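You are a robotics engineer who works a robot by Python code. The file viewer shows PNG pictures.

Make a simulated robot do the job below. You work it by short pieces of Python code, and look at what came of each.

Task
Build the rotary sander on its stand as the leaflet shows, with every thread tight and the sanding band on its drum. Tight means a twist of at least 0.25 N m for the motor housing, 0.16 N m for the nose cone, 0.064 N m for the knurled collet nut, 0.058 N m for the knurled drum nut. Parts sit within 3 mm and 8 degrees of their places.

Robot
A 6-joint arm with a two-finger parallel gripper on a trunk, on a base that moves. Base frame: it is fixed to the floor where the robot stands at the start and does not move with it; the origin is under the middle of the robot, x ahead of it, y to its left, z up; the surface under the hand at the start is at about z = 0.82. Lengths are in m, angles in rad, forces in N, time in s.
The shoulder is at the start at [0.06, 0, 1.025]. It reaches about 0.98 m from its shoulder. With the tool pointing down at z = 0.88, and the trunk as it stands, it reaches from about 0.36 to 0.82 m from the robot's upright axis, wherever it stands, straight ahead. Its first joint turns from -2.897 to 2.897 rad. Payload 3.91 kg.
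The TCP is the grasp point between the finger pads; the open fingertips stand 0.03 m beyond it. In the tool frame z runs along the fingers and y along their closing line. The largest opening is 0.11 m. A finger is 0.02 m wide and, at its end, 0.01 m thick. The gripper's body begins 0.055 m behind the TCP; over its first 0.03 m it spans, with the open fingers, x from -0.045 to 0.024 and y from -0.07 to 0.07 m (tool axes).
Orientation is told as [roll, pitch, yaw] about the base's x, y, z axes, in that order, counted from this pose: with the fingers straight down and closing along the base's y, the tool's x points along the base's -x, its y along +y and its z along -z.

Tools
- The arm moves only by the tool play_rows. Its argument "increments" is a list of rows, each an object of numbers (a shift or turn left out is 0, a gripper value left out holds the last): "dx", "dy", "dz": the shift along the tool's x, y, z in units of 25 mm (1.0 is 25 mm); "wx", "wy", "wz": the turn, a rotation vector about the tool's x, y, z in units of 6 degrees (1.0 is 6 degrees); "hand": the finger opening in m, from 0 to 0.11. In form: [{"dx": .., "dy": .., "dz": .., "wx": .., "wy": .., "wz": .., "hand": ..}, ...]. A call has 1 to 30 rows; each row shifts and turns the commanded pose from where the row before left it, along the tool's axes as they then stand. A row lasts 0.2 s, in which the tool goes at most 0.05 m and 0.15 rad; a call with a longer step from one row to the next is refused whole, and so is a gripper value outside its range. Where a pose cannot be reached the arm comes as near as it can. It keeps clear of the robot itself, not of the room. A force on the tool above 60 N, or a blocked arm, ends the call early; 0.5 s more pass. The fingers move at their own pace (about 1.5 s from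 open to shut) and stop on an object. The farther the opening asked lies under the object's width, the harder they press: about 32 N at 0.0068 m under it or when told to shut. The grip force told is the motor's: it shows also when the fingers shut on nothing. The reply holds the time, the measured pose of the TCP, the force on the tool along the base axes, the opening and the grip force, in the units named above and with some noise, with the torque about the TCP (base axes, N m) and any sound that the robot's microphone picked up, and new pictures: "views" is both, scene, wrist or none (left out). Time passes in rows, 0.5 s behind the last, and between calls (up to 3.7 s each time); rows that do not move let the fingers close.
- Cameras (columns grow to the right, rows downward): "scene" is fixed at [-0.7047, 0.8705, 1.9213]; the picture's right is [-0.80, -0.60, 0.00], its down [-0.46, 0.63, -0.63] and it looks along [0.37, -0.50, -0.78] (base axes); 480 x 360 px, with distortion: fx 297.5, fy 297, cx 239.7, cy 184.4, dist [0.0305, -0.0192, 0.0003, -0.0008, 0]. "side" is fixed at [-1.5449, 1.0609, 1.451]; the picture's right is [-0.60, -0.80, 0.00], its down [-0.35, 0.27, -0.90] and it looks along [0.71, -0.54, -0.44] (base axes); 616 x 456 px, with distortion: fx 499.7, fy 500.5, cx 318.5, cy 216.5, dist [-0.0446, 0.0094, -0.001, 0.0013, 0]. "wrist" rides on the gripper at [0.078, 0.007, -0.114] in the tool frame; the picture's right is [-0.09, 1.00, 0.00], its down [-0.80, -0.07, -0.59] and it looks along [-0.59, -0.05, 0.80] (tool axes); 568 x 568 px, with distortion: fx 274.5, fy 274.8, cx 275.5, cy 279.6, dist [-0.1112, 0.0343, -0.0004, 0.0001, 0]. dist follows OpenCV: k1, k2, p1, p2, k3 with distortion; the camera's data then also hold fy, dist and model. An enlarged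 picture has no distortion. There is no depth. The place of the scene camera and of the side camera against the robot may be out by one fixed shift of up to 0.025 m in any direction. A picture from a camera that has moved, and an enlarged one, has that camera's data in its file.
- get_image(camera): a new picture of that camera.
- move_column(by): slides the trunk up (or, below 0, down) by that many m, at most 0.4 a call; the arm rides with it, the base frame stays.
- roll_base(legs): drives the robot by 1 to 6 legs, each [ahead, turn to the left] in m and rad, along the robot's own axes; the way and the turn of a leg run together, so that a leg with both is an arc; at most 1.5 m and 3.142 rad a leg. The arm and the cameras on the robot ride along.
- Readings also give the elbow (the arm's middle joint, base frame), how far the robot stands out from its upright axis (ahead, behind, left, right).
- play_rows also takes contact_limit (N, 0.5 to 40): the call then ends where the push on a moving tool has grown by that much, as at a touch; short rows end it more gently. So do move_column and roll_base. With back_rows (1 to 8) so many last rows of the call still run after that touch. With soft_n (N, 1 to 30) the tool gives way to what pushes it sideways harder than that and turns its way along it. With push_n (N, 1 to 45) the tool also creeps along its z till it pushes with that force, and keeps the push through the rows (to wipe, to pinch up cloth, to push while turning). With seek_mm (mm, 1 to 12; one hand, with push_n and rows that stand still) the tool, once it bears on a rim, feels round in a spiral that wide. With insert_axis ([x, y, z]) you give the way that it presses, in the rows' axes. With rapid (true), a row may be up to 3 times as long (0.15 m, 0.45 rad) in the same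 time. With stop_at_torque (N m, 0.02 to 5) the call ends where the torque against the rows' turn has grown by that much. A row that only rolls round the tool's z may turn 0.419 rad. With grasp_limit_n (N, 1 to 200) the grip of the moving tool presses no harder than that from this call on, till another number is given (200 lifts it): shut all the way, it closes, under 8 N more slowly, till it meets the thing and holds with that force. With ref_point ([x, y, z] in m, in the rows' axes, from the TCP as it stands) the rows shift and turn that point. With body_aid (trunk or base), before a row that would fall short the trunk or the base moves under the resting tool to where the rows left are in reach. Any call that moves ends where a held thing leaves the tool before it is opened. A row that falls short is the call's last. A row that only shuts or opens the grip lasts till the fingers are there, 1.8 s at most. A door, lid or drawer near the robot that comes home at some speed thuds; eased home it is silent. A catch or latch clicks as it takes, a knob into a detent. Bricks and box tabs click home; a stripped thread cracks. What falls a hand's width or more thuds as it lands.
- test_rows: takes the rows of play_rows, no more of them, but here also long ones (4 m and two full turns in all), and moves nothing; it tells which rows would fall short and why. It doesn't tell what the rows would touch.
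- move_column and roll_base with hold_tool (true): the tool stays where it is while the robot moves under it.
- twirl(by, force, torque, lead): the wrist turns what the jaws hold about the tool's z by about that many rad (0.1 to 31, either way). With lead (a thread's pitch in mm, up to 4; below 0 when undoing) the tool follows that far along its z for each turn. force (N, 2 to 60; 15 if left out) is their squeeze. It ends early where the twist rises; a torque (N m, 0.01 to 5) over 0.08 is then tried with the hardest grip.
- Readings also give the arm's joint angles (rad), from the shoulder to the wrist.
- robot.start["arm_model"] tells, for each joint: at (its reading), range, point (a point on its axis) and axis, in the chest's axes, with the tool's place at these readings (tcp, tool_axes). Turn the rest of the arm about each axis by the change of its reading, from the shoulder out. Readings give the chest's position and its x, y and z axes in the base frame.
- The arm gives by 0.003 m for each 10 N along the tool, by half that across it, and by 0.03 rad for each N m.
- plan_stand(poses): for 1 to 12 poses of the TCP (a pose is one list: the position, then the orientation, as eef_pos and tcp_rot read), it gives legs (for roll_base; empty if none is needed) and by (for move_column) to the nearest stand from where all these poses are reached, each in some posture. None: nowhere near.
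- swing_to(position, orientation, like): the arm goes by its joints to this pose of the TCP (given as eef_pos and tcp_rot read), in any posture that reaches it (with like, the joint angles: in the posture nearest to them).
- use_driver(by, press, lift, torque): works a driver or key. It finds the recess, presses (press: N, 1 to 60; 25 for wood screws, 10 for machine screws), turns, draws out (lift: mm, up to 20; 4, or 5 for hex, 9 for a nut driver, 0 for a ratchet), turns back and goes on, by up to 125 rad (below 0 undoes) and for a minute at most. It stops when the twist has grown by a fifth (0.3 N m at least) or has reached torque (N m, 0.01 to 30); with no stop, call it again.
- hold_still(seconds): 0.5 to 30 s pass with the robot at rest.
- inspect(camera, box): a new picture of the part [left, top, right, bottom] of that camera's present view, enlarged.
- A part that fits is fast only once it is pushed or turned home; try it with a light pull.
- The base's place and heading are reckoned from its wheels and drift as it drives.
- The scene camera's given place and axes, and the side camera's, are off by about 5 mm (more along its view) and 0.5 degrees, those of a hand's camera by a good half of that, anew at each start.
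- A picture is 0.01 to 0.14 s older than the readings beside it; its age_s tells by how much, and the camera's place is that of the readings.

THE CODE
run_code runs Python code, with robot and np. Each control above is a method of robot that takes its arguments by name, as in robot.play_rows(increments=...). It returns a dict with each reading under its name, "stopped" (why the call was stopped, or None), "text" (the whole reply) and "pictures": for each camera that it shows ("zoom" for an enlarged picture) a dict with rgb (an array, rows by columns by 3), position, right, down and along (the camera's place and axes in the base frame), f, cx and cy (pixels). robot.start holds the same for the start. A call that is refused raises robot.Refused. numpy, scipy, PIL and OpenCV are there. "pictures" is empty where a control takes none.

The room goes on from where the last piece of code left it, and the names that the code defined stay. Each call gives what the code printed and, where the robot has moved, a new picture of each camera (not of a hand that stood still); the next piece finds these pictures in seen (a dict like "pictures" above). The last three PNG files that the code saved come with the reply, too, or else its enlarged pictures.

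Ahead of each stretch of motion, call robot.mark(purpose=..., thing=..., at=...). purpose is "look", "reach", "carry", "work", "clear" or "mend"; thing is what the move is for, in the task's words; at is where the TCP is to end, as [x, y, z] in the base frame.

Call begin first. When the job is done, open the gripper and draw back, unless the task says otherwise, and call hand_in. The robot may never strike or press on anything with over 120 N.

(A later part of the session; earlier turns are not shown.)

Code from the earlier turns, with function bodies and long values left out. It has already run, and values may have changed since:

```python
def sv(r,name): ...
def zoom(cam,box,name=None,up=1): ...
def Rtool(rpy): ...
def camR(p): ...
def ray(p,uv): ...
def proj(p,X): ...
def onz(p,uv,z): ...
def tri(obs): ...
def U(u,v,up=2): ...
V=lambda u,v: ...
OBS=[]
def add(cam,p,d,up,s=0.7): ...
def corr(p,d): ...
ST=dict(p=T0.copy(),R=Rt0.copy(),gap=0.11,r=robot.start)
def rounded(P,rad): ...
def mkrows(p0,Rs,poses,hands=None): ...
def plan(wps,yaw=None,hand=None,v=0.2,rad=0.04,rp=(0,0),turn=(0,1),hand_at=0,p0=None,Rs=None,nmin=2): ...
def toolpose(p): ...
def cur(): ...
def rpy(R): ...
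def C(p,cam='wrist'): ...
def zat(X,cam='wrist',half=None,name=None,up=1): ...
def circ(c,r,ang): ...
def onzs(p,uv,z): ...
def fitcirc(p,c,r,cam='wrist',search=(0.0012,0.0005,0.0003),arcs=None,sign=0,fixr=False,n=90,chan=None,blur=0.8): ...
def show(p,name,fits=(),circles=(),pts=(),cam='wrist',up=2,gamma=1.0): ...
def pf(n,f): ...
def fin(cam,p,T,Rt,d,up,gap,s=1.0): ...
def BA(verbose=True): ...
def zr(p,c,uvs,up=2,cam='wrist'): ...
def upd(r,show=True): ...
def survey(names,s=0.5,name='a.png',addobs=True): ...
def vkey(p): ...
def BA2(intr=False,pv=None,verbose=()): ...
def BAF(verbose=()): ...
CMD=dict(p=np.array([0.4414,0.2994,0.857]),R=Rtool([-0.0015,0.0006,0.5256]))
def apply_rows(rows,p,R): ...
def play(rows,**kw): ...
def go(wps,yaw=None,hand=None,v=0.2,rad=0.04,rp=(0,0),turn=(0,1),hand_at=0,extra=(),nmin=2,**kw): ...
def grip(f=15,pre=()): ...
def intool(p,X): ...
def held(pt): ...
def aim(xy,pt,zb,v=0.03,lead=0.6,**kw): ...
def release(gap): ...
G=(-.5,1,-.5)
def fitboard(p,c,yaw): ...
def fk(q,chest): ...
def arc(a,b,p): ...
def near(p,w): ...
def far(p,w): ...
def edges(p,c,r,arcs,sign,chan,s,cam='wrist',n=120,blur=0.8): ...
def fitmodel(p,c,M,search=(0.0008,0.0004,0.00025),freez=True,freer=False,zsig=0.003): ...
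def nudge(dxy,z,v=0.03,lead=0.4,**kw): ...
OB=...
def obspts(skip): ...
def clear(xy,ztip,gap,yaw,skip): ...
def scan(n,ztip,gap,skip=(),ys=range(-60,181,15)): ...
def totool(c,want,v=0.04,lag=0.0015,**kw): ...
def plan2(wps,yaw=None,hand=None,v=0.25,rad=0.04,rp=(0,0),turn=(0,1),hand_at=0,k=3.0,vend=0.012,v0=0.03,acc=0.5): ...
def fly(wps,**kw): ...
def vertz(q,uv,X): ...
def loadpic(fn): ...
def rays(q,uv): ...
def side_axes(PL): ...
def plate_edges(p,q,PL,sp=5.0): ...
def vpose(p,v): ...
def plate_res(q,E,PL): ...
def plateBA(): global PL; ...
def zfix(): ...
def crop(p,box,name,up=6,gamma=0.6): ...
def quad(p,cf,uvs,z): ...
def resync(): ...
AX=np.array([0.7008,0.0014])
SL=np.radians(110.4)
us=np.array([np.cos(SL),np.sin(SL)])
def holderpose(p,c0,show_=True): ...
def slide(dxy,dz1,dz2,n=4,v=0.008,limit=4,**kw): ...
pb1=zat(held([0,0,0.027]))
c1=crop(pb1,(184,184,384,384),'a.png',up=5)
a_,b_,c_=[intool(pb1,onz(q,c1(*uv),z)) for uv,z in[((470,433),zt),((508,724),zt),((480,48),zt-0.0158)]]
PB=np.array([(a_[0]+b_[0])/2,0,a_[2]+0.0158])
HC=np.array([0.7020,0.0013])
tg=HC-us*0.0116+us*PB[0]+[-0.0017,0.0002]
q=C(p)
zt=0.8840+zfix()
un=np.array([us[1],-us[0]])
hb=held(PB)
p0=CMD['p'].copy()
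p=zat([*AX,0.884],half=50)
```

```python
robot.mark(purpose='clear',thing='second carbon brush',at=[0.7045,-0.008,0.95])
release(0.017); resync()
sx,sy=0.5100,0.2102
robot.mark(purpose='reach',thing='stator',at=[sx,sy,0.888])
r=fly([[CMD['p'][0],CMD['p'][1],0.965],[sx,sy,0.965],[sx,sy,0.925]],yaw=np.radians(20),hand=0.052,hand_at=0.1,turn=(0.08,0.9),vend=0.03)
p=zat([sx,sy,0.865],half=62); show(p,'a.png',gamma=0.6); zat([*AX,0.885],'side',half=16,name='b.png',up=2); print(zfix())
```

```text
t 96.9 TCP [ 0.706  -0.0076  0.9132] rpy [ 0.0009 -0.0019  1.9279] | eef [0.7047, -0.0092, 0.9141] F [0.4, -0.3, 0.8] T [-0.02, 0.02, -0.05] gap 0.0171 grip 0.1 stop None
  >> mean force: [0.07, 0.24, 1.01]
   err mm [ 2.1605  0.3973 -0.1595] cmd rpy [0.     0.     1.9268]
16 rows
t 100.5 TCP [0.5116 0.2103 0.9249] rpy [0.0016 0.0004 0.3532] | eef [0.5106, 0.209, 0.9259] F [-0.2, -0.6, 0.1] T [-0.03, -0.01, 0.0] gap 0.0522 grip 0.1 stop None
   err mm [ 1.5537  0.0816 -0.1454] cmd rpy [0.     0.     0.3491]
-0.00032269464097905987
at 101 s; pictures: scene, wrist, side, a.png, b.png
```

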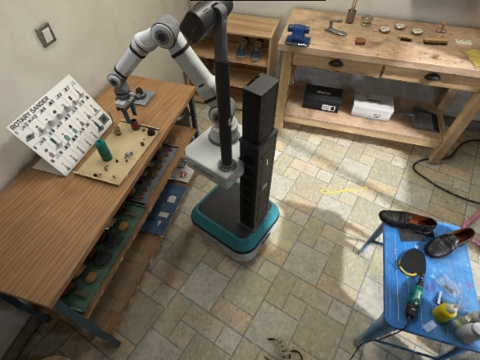

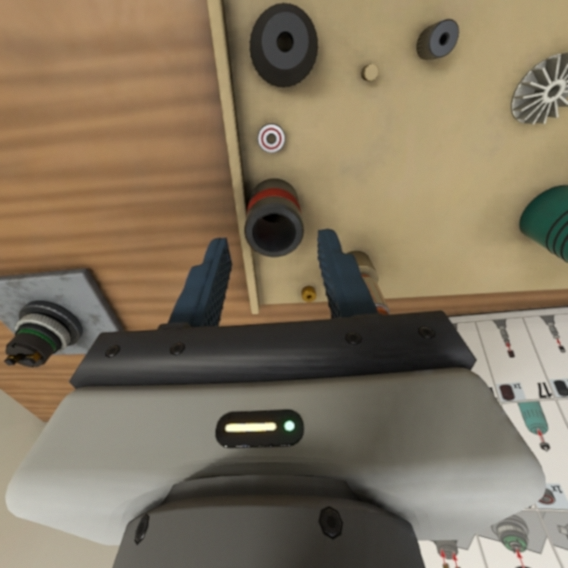

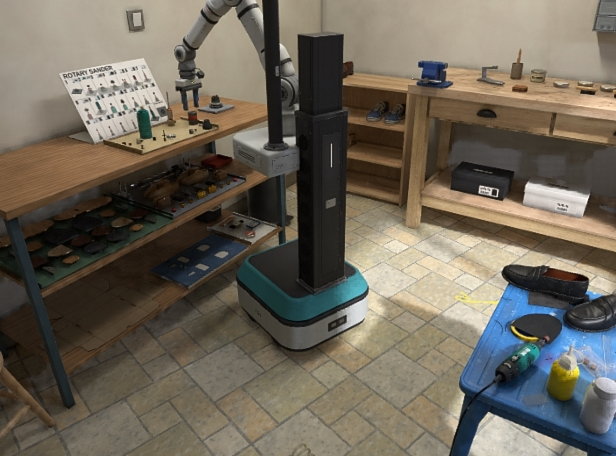

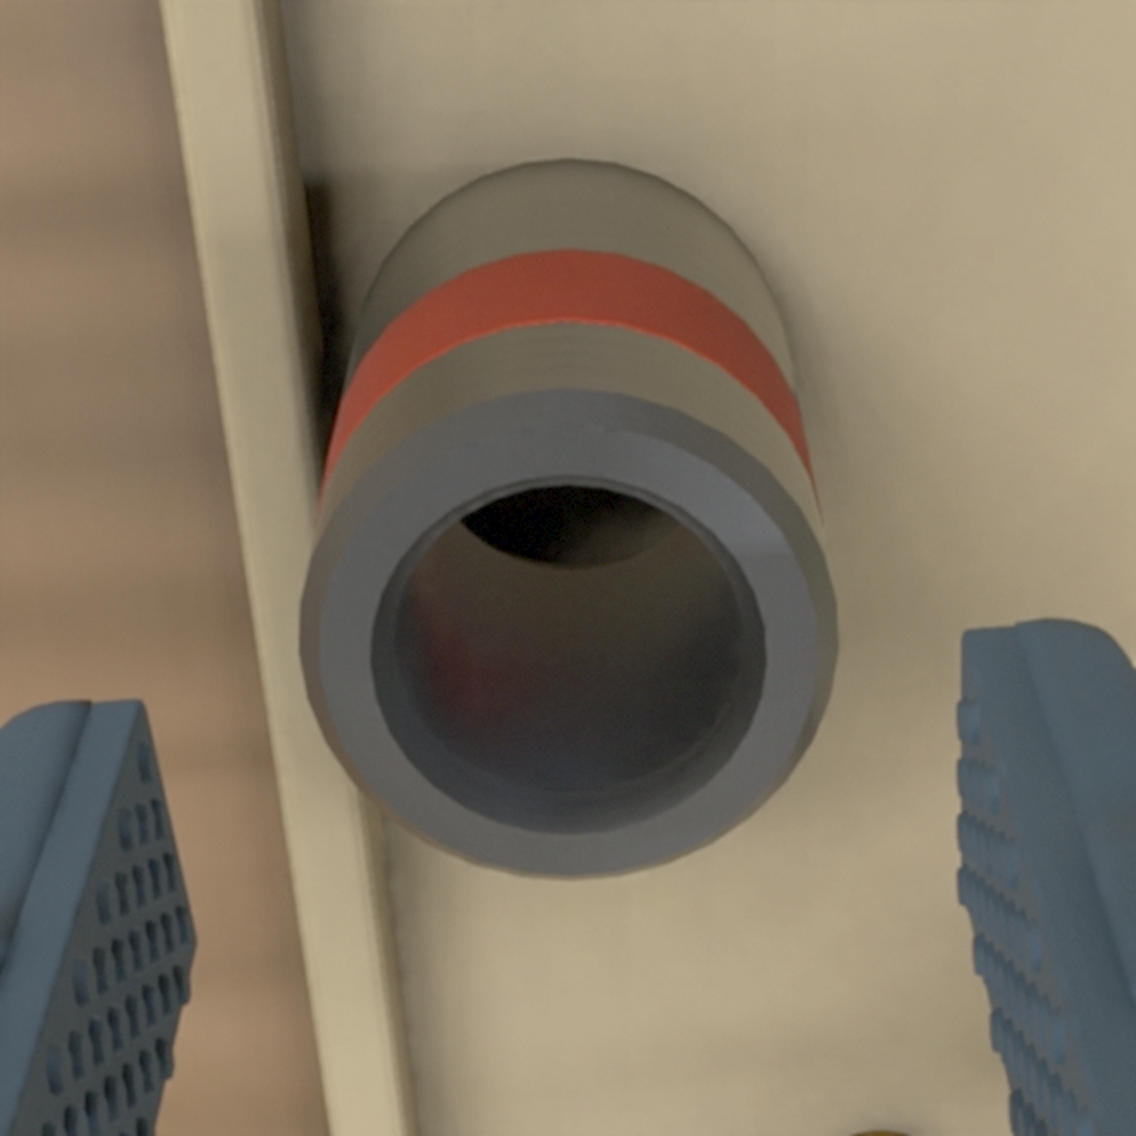

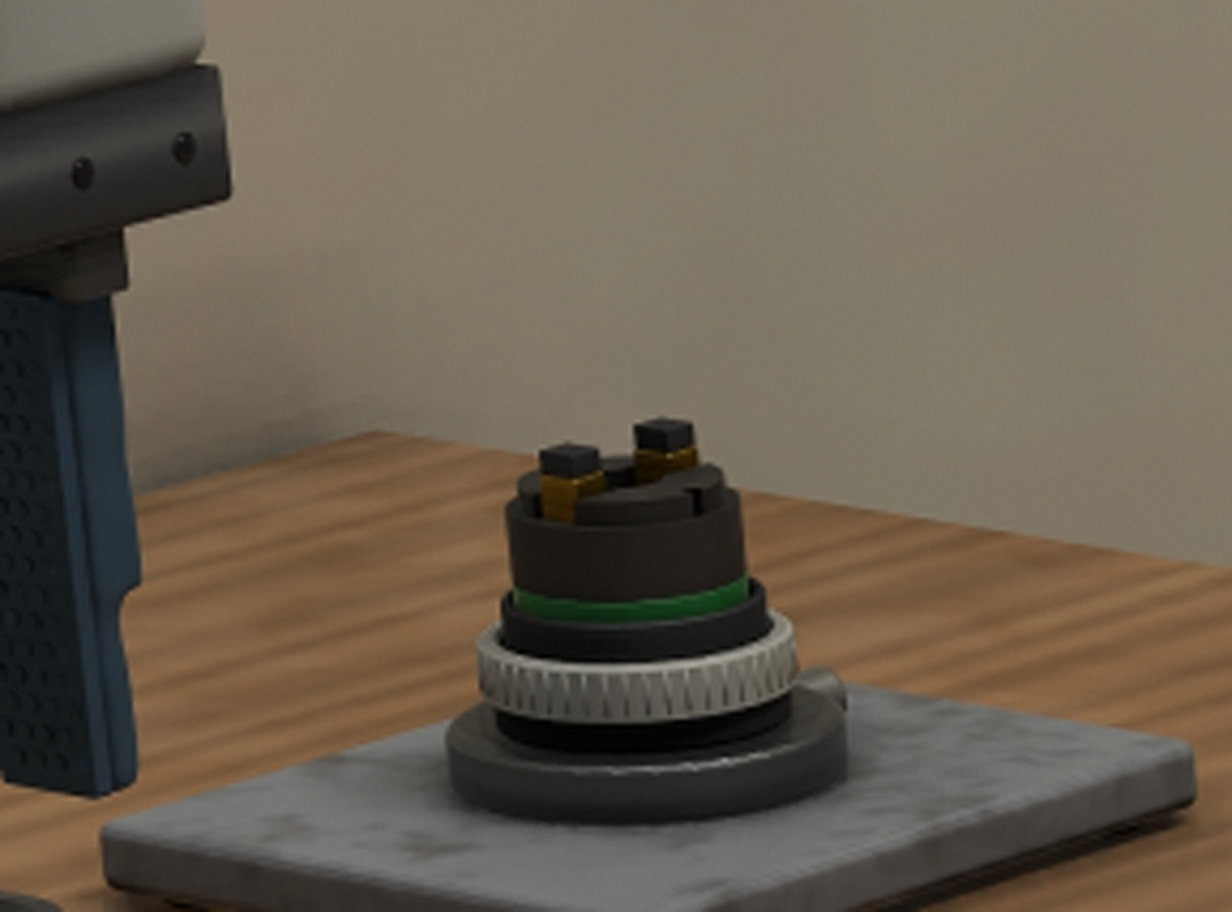

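```python
zt=0.882+zfix()
f=fitcirc(p,[0.5105,0.2102,zt],0.0141,sign=1,search=(0.002,0.0006,0.0003)); pf('top inner',f); cs=f['c']
print('base',zr(p,cs,[(385,262),(440,200),(500,170),(565,158),(630,167),(700,205),(760,270)]))
print('red low',zr(p,cs,[(370,345),(440,285),(500,260),(570,249),(640,261),(720,303),(780,365)]))
print('chamfer',zr(p,cs,[(301,630),(330,520),(430,424),(565,387),(700,422),(800,510),(838,630)]))
OBS.append(('wrist',p,'stator',f['uv'],0.5)); pst=p
survey(['bear1','nose'],name=None); BAF(['stator','bear1','nose'])
```

```text
top inner [0.5084 0.2098 0.8817] d 28.26 mad 0.016 frac 1.00
base (array([0.8263, 0.0192]), array([-0.05,  0.06, -0.01,  0.06,  0.03, -0.19,  0.09]))
red low (array([0.8523, 0.0198]), array([ 0.07, -0.  , -0.02,  0.12, -0.02, -0.17,  0.01]))
chamfer (array([0.8794, 0.0193]), array([-0.09, -0.02, -0.05,  0.12, -0.09,  0.02,  0.11]))
bear1 [0.462  0.1955 0.8328] d 14.50 mad 0.006 frac 1.00
    off mm [-0.9772 -0.6369]
nose [0.4103 0.1895 0.864 ] d 8.89 mad 0.006 frac 1.00
    off mm [-0.7741 -0.7774]
cost 40.78546488117403 wrist [ 0.0014 -0.0037 -0.004  -0.0031 -0.0011  0.0028] pad 0.0009711403070391898 intr [-0.  0.  0.]
[[ 0.0003 -0.0003 -0.0001  0.0005 -0.0008 -0.0011]
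 [ 0.0007  0.0006  0.0004 -0.0001 -0.0001 -0.0008]
 [-0.      0.0002  0.0001  0.0014 -0.0005 -0.0009]
 [ 0.0003  0.      0.0001  0.     -0.0002 -0.    ]
 [-0.0002 -0.0004 -0.0001 -0.0002  0.0002  0.0002]
 [ 0.0003  0.0005 -0.0003  0.0028 -0.0007  0.0021]
 [-0.0002  0.0001 -0.0002  0.0001 -0.0001 -0.0002]
 [-0.0004  0.0007 -0.0002 -0.0032  0.0013  0.0008]
 [-0.0001 -0.0003  0.0008 -0.0015  0.0004 -0.0014]]
big wrist brush2 [1.5155 2.7849]
{'stator': array([0.5091, 0.2104, 0.8822]), 'bear1': array([0.4628, 0.1961, 0.8329]), 'nose': array([0.4109, 0.1902, 0.8639])}
at 101 s; pictures: 250_zoom.png, 251_zoom.png
```

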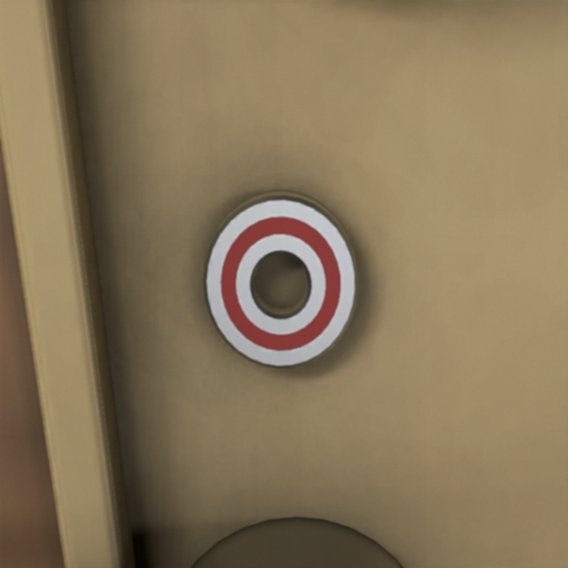

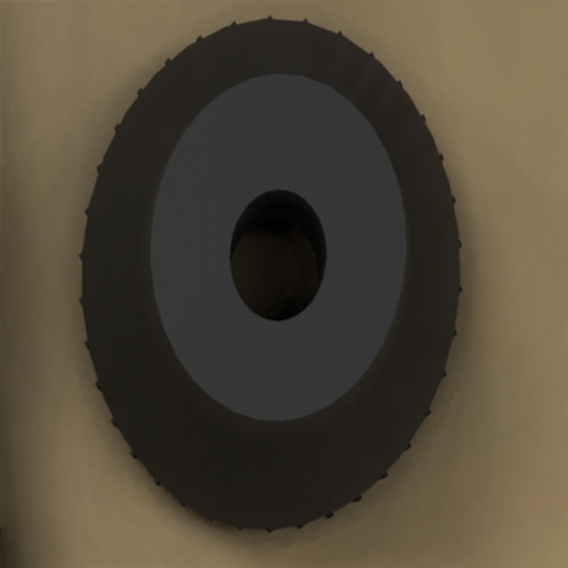

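```python
STAT=[(0.01413,0,None,1),(0.0192,-0.0552,[(130,230)],1)]
f=fitmodel(pst,cs,STAT,freez=False,freer=True,search=(0.0008,0.0003))
r=totool(f['c'],[0,0,0.001],lag=0.001,v=0.06)
r=grip(20)
p=zat(held([0,0,0.02]),half=70); f=fitmodel(p,held([0,0,ST['p'][2]-0.8822-zfix()]),STAT[:1],search=(0.002,0.0006,0.0003)); PSt=intool(p,f['c'])
f2=fitmodel(p,held(PSt+[0,0,0.0552]),[(0.0192,0,[(130,230)],1)],freez=False,search=(0.0015,0.0005,0.0003)); PB=intool(p,f2['c']); print(zfix()); show(p,'a.png',[f,f2],gamma=0.6,up=1);
```

```text
fit [0.5084 0.2098 0.8817] tool [0.0031 0.0006 0.0432] mad 0.020 frac [np.float64(1.0), np.float64(1.0)] ('d', array([28.2621, 38.6278]))
move mm [ -3.1093  -0.4606 -42.1773]
t 101.9 TCP [0.5064 0.2085 0.8822] rpy [ 0.0003 -0.0007  0.3539] | eef [0.5066, 0.2071, 0.8831] F [1.3, 0.6, -0.1] T [-0.01, 0.02, -0.02] gap 0.0522 grip 0.1 stop None
   err mm [-0.4783 -1.2016  0.4745] cmd rpy [0.     0.     0.3491]
t 102.9 TCP [0.5067 0.2101 0.8822] rpy [0.0015 0.0003 0.3531] | eef [0.5065, 0.2076, 0.8827] F [-0.7, -0.6, 0.4] T [-0.13, -0.05, -0.01] gap 0.0387 grip 19.0 stop None
  >> mean force: [-0.01, 0.32, -0.09]
   err mm [-0.2136  0.3309  0.4908] cmd rpy [0.     0.     0.3491]
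fit [0.508  0.2106 0.8821] tool [-0.0014 -0.      0.0001] mad 0.023 frac [np.float64(0.93)] 
fit [0.5079 0.2106 0.8269] tool [-0.0014 -0.0001  0.0553] mad 0.033 frac [np.float64(1.0)] 
-6.595857555041773e-05
at 103 s; pictures: scene, wrist, side, a.png
```

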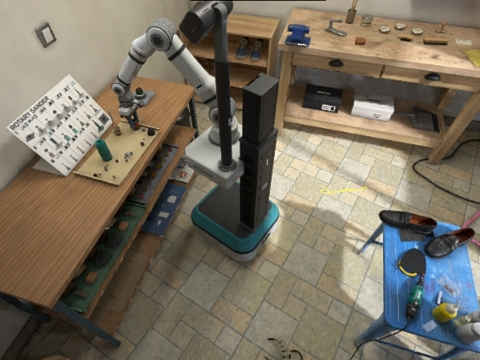

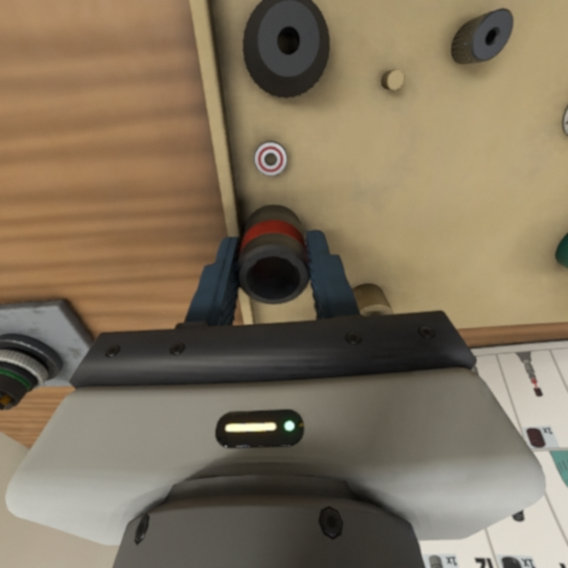

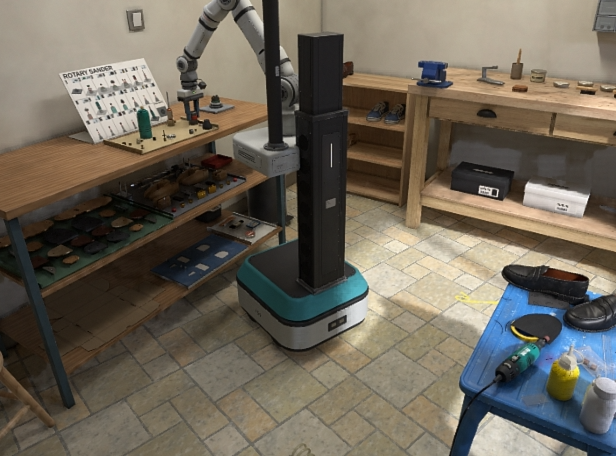

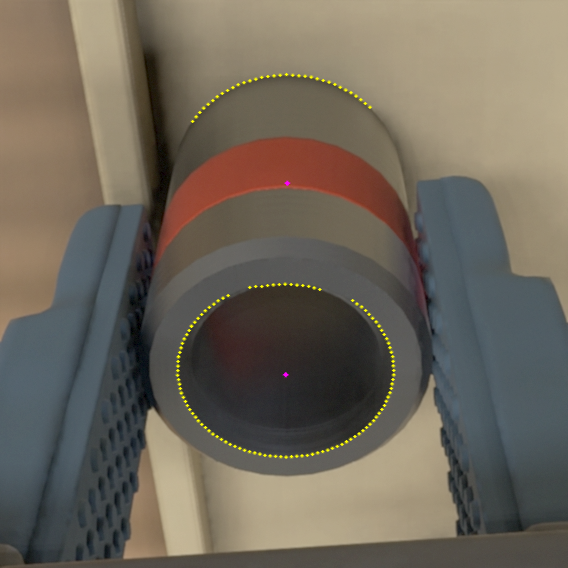

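```python
OB.pop('stator'); YS=np.radians(-20)
def tcpfor(xy,pt,yaw): return np.array(xy)-(Rtool([0,0,yaw])@np.array(pt))[:2]
tg=tcpfor([0.7015,0.0014],PB,YS)+[-0.0011,0]
robot.mark(purpose='carry',thing='stator',at=[*tg,0.935])
r=fly([[CMD['p'][0],CMD['p'][1],0.99],[*tg,0.99],[*tg,0.950]],yaw=YS,turn=(0.2,0.9),vend=0.008,rad=0.05)
p=zat([*AX,0.885],half=55); show(p,'a.png',gamma=0.5); ds=zat([*AX,0.90],'side',half=20,name='b.png',up=2); print(held(PB),zfix())
```

```text
14 rows
t 106.1 TCP [0.6988 0.0026 0.9512] rpy [-0.0038 -0.0001 -0.3455] | eef [0.6991, 0.001, 0.9511] F [0.2, 0.0, -2.3] T [-0.01, 0.0, 0.01] gap 0.0381 grip 19.3 stop None
   err mm [-0.2992  0.6781  1.2332] cmd rpy [ 0.      0.     -0.3491]
[0.7    0.0019 0.8959] 0.0002666171951609675
at 106 s; pictures: scene, wrist, side, a.png, b.png
```

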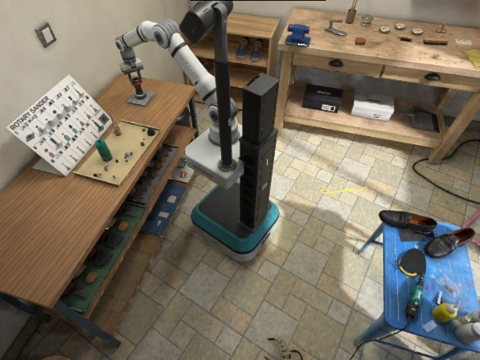

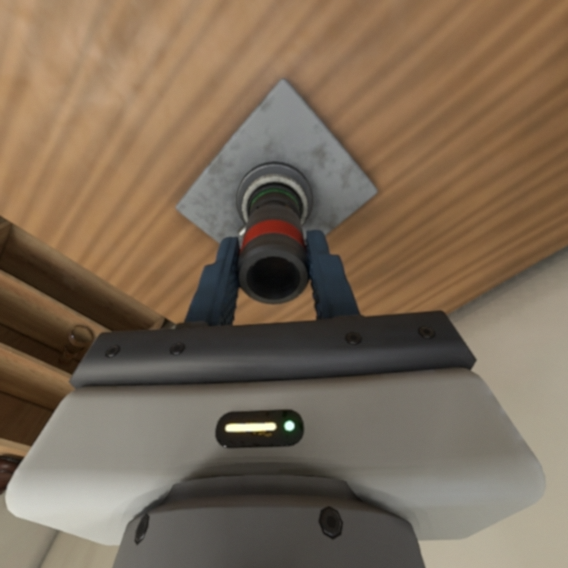

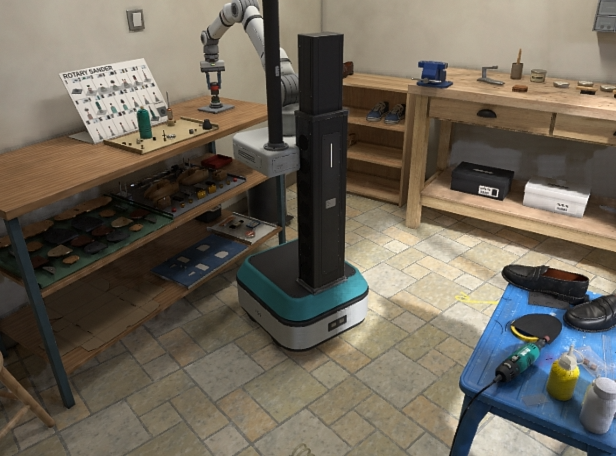

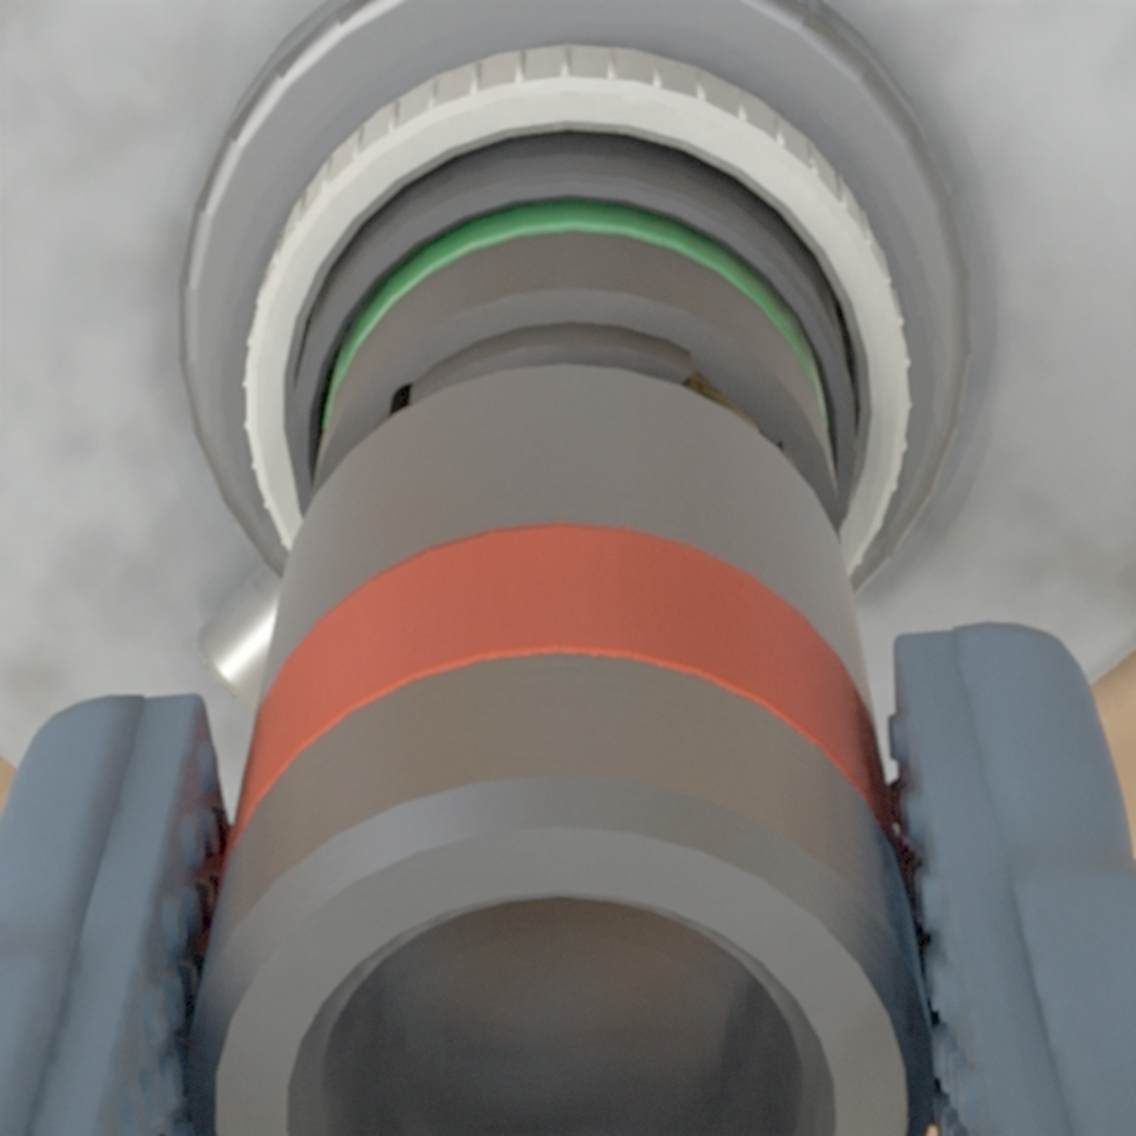

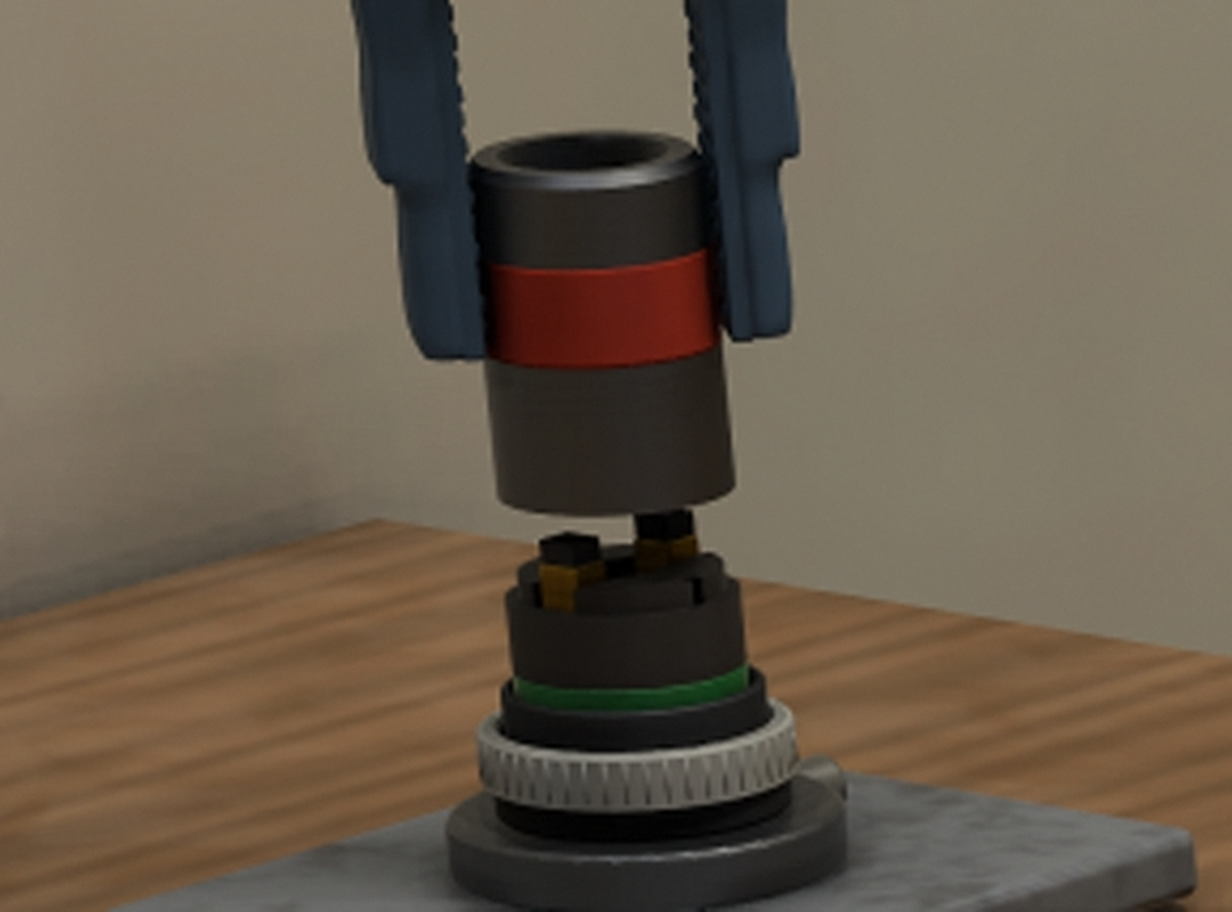

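```python
dz=zfix()
HB=[(0.01925,-0.016,[(125,235)],1,G),(0.01925,-0.004,[(140,220)],-1),(0.017,-0.004,[(150,205)],1)]
f=fitmodel(p,[0.7012,0.0014,0.884+dz],HB,freez=False,search=(0.0012,0.0005,0.00025))
f2=fitmodel(p,held(PB),[(0.0192,0,[(135,225)],0)],freez=False,search=(0.0008,0.0004,0.00025))
p2=zat(held(PSt),half=62); f3=fitmodel(p2,held(PSt),STAT[:1])
print(f['c']-f2['c']); show(p,'a.png',[f,f2],gamma=0.5);
```

```text
fit [0.701  0.002  0.8843] tool [-0.0022  0.0005  0.067 ] mad 0.043 frac [np.float64(1.0), np.float64(0.89), np.float64(1.0)] 
fit [0.7    0.0019 0.8959] tool [-0.0013 -0.      0.0553] mad 0.044 frac [np.float64(1.0)] 
fit [0.7001 0.0021 0.9512] tool [-0.0014 -0.     -0.    ] mad 0.021 frac [np.float64(0.96)] 
[ 0.001   0.0001 -0.0117]
at 106 s; pictures: a.png
```

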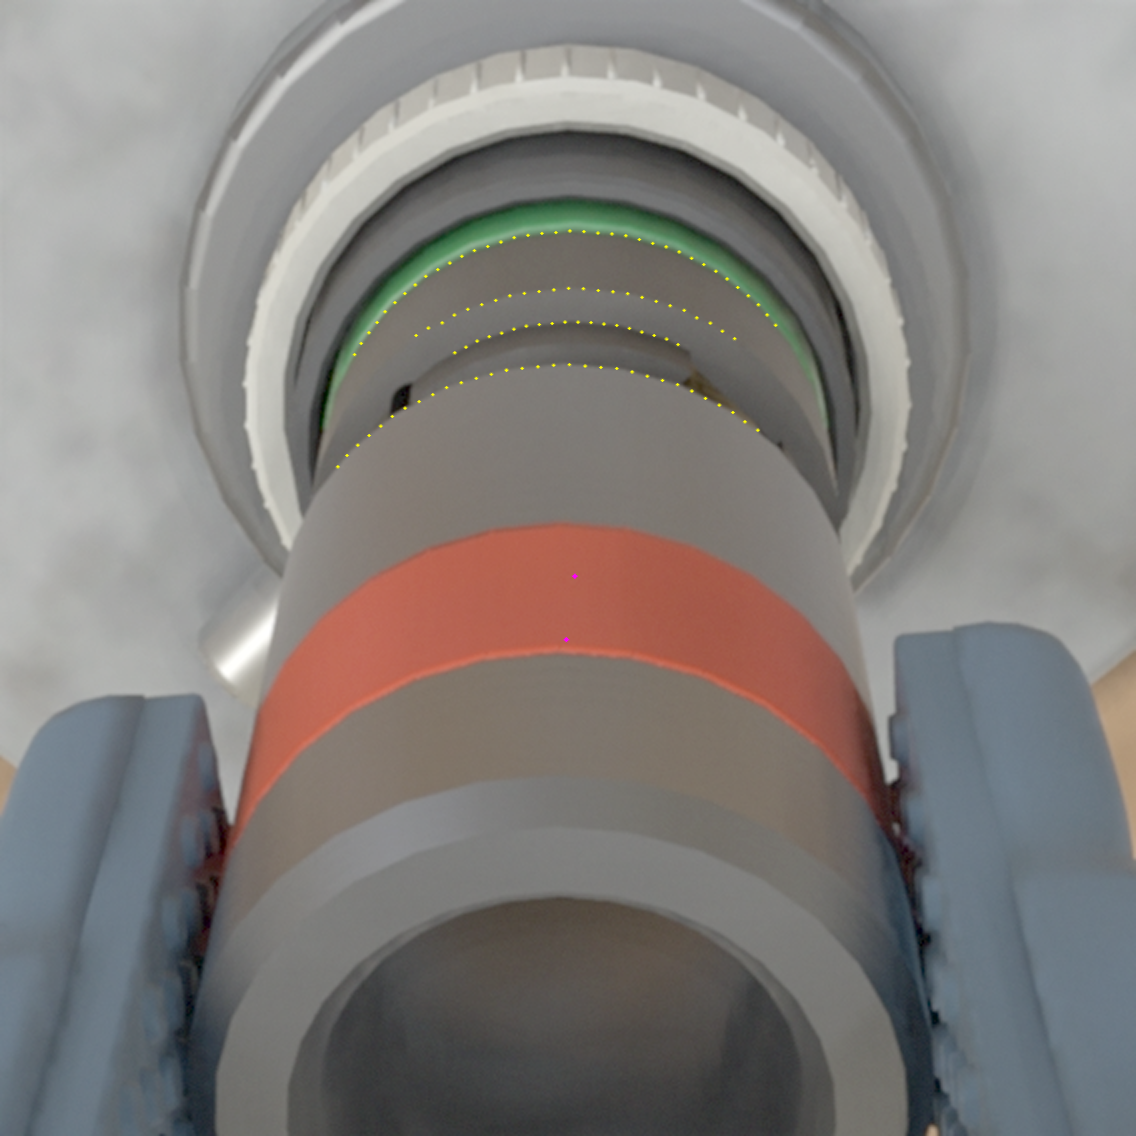

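```python
r=nudge([0.0006,0.0001],CMD['p'][2]-0.020,v=0.012,lead=0.08,contact_limit=4)
p=zat([*AX,0.885],half=55); dz=zfix(); print(held(PB),dz)
f=fitmodel(p,[0.7012,0.0014,0.884+dz],HB[:1],freez=False,search=(0.0012,0.0005,0.00025)); print(f['c']-held(PB))
show(p,'a.png',[f],gamma=0.5,up=1); ds=zat([*AX,0.90],'side',half=20,name='b.png',up=2);
```

```text
t 108.7 TCP [0.7024 0.0022 0.9349] rpy [-0.0054  0.006  -0.3455] | eef [0.7006, 0.0, 0.9355] F [-1.1, 0.1, -2.4] T [0.01, 0.04, -0.03] gap 0.0381 grip 19.0 stop stopped in row 11: the force on the tool changed by as much as was asked; the commanded pose now lies on the row's line, as far along as the tool got
  >> stopped in row 11: the force on the tool changed by as much as was asked; the commanded pose now lies on the row's line, as far along as the tool got
   err mm [2.6872 0.1472 0.    ] cmd rpy [ 0.      0.     -0.3491]
[0.7033 0.0015 0.8796] -0.00011389534952993552
fit [0.702  0.0019 0.8839] tool [-0.     -0.0001  0.051 ] mad 0.018 frac [np.float64(1.0)] 
[-0.0013  0.0004  0.0043]
at 109 s; pictures: scene, wrist, side, a.png, b.png
```

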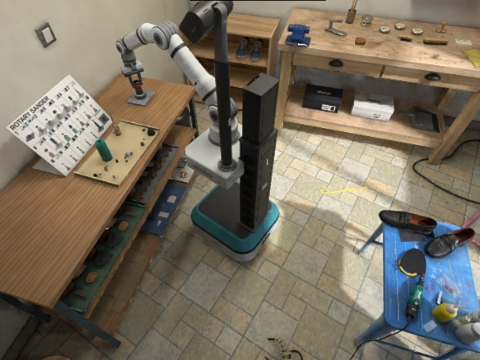

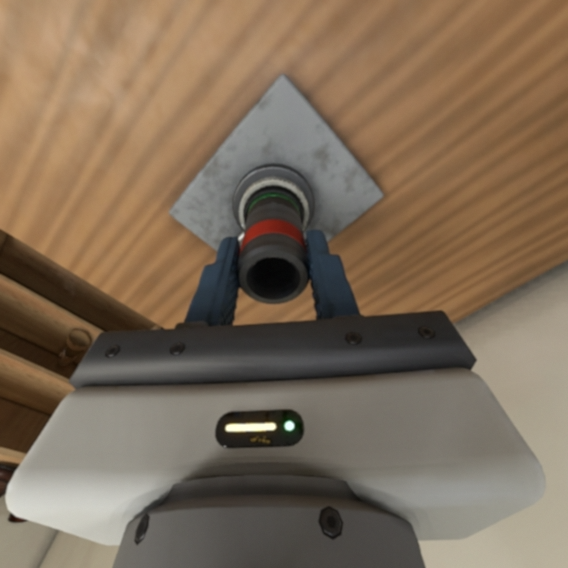

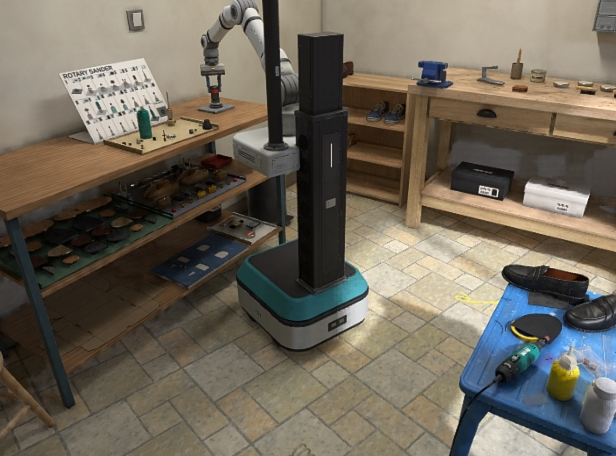

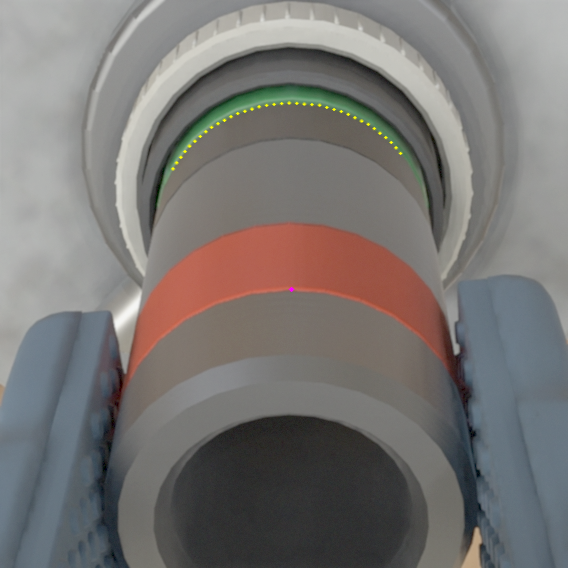

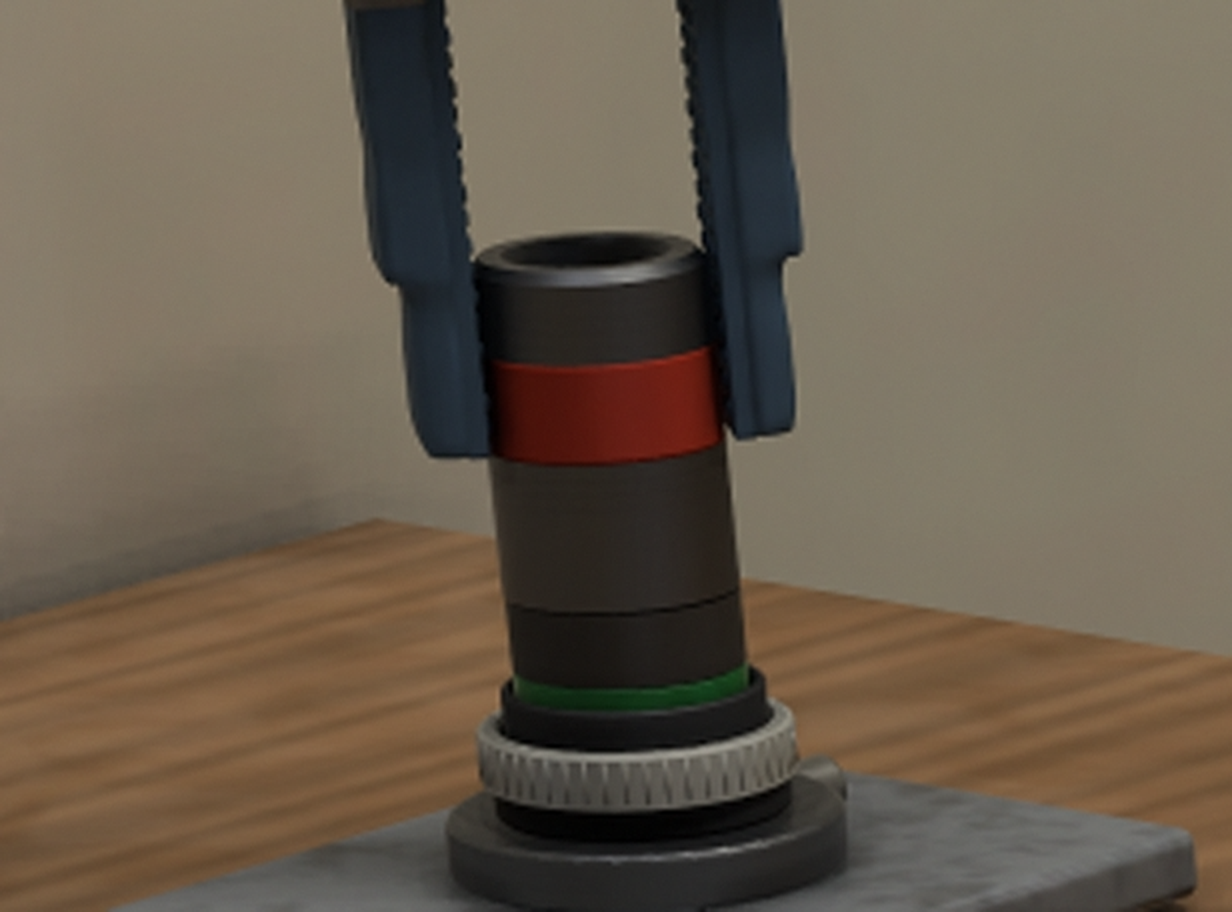

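```python
robot.mark(purpose='clear',thing='stator',at=[0.701,0.002,0.99])
release(0.047); resync()
ax_,ay_=0.5486,0.2980
robot.mark(purpose='reach',thing='armature',at=[ax_,ay_,0.958])
r=fly([[CMD['p'][0],CMD['p'][1],1.05],[ax_,ay_,1.06],[ax_,ay_,1.015]],yaw=np.radians(15),hand=0.022,hand_at=0.2,turn=(0.1,0.9),vend=0.03,rad=0.045)
pa=zat([ax_,ay_,0.90],half=62); show(pa,'a.png',gamma=0.7); da=zat([ax_,ay_,0.905],'side',half=30,name='b.png',up=2); zat([*AX,0.90],'side',half=20,name='c.png',up=2); print(zfix())
```

```text
t 109.2 TCP [0.7021 0.0022 0.9345] rpy [ 0.0016  0.0016 -0.3466] | eef [0.7007, -0.0001, 0.9351] F [-0.5, 0.0, 0.2] T [0.01, -0.01, 0.0] gap 0.0464 grip 0.0 stop None
  >> mean force: [-0.28, -0.07, -0.11]
   err mm [ 2.3927  0.1459 -0.4083] cmd rpy [ 0.      0.     -0.3491]
13 rows
t 112.3 TCP [0.5488 0.2978 1.017 ] rpy [0.0014 0.0005 0.2606] | eef [0.5477, 0.2973, 1.0167] F [-0.3, -0.4, -0.1] T [-0.02, 0.01, 0.01] gap 0.0216 grip 0.1 stop None
   err mm [ 0.2479 -0.21    1.955 ] cmd rpy [0.     0.     0.2618]
0.0003274983920548147
at 112 s; pictures: scene, wrist, side, a.png, b.png, c.png
```

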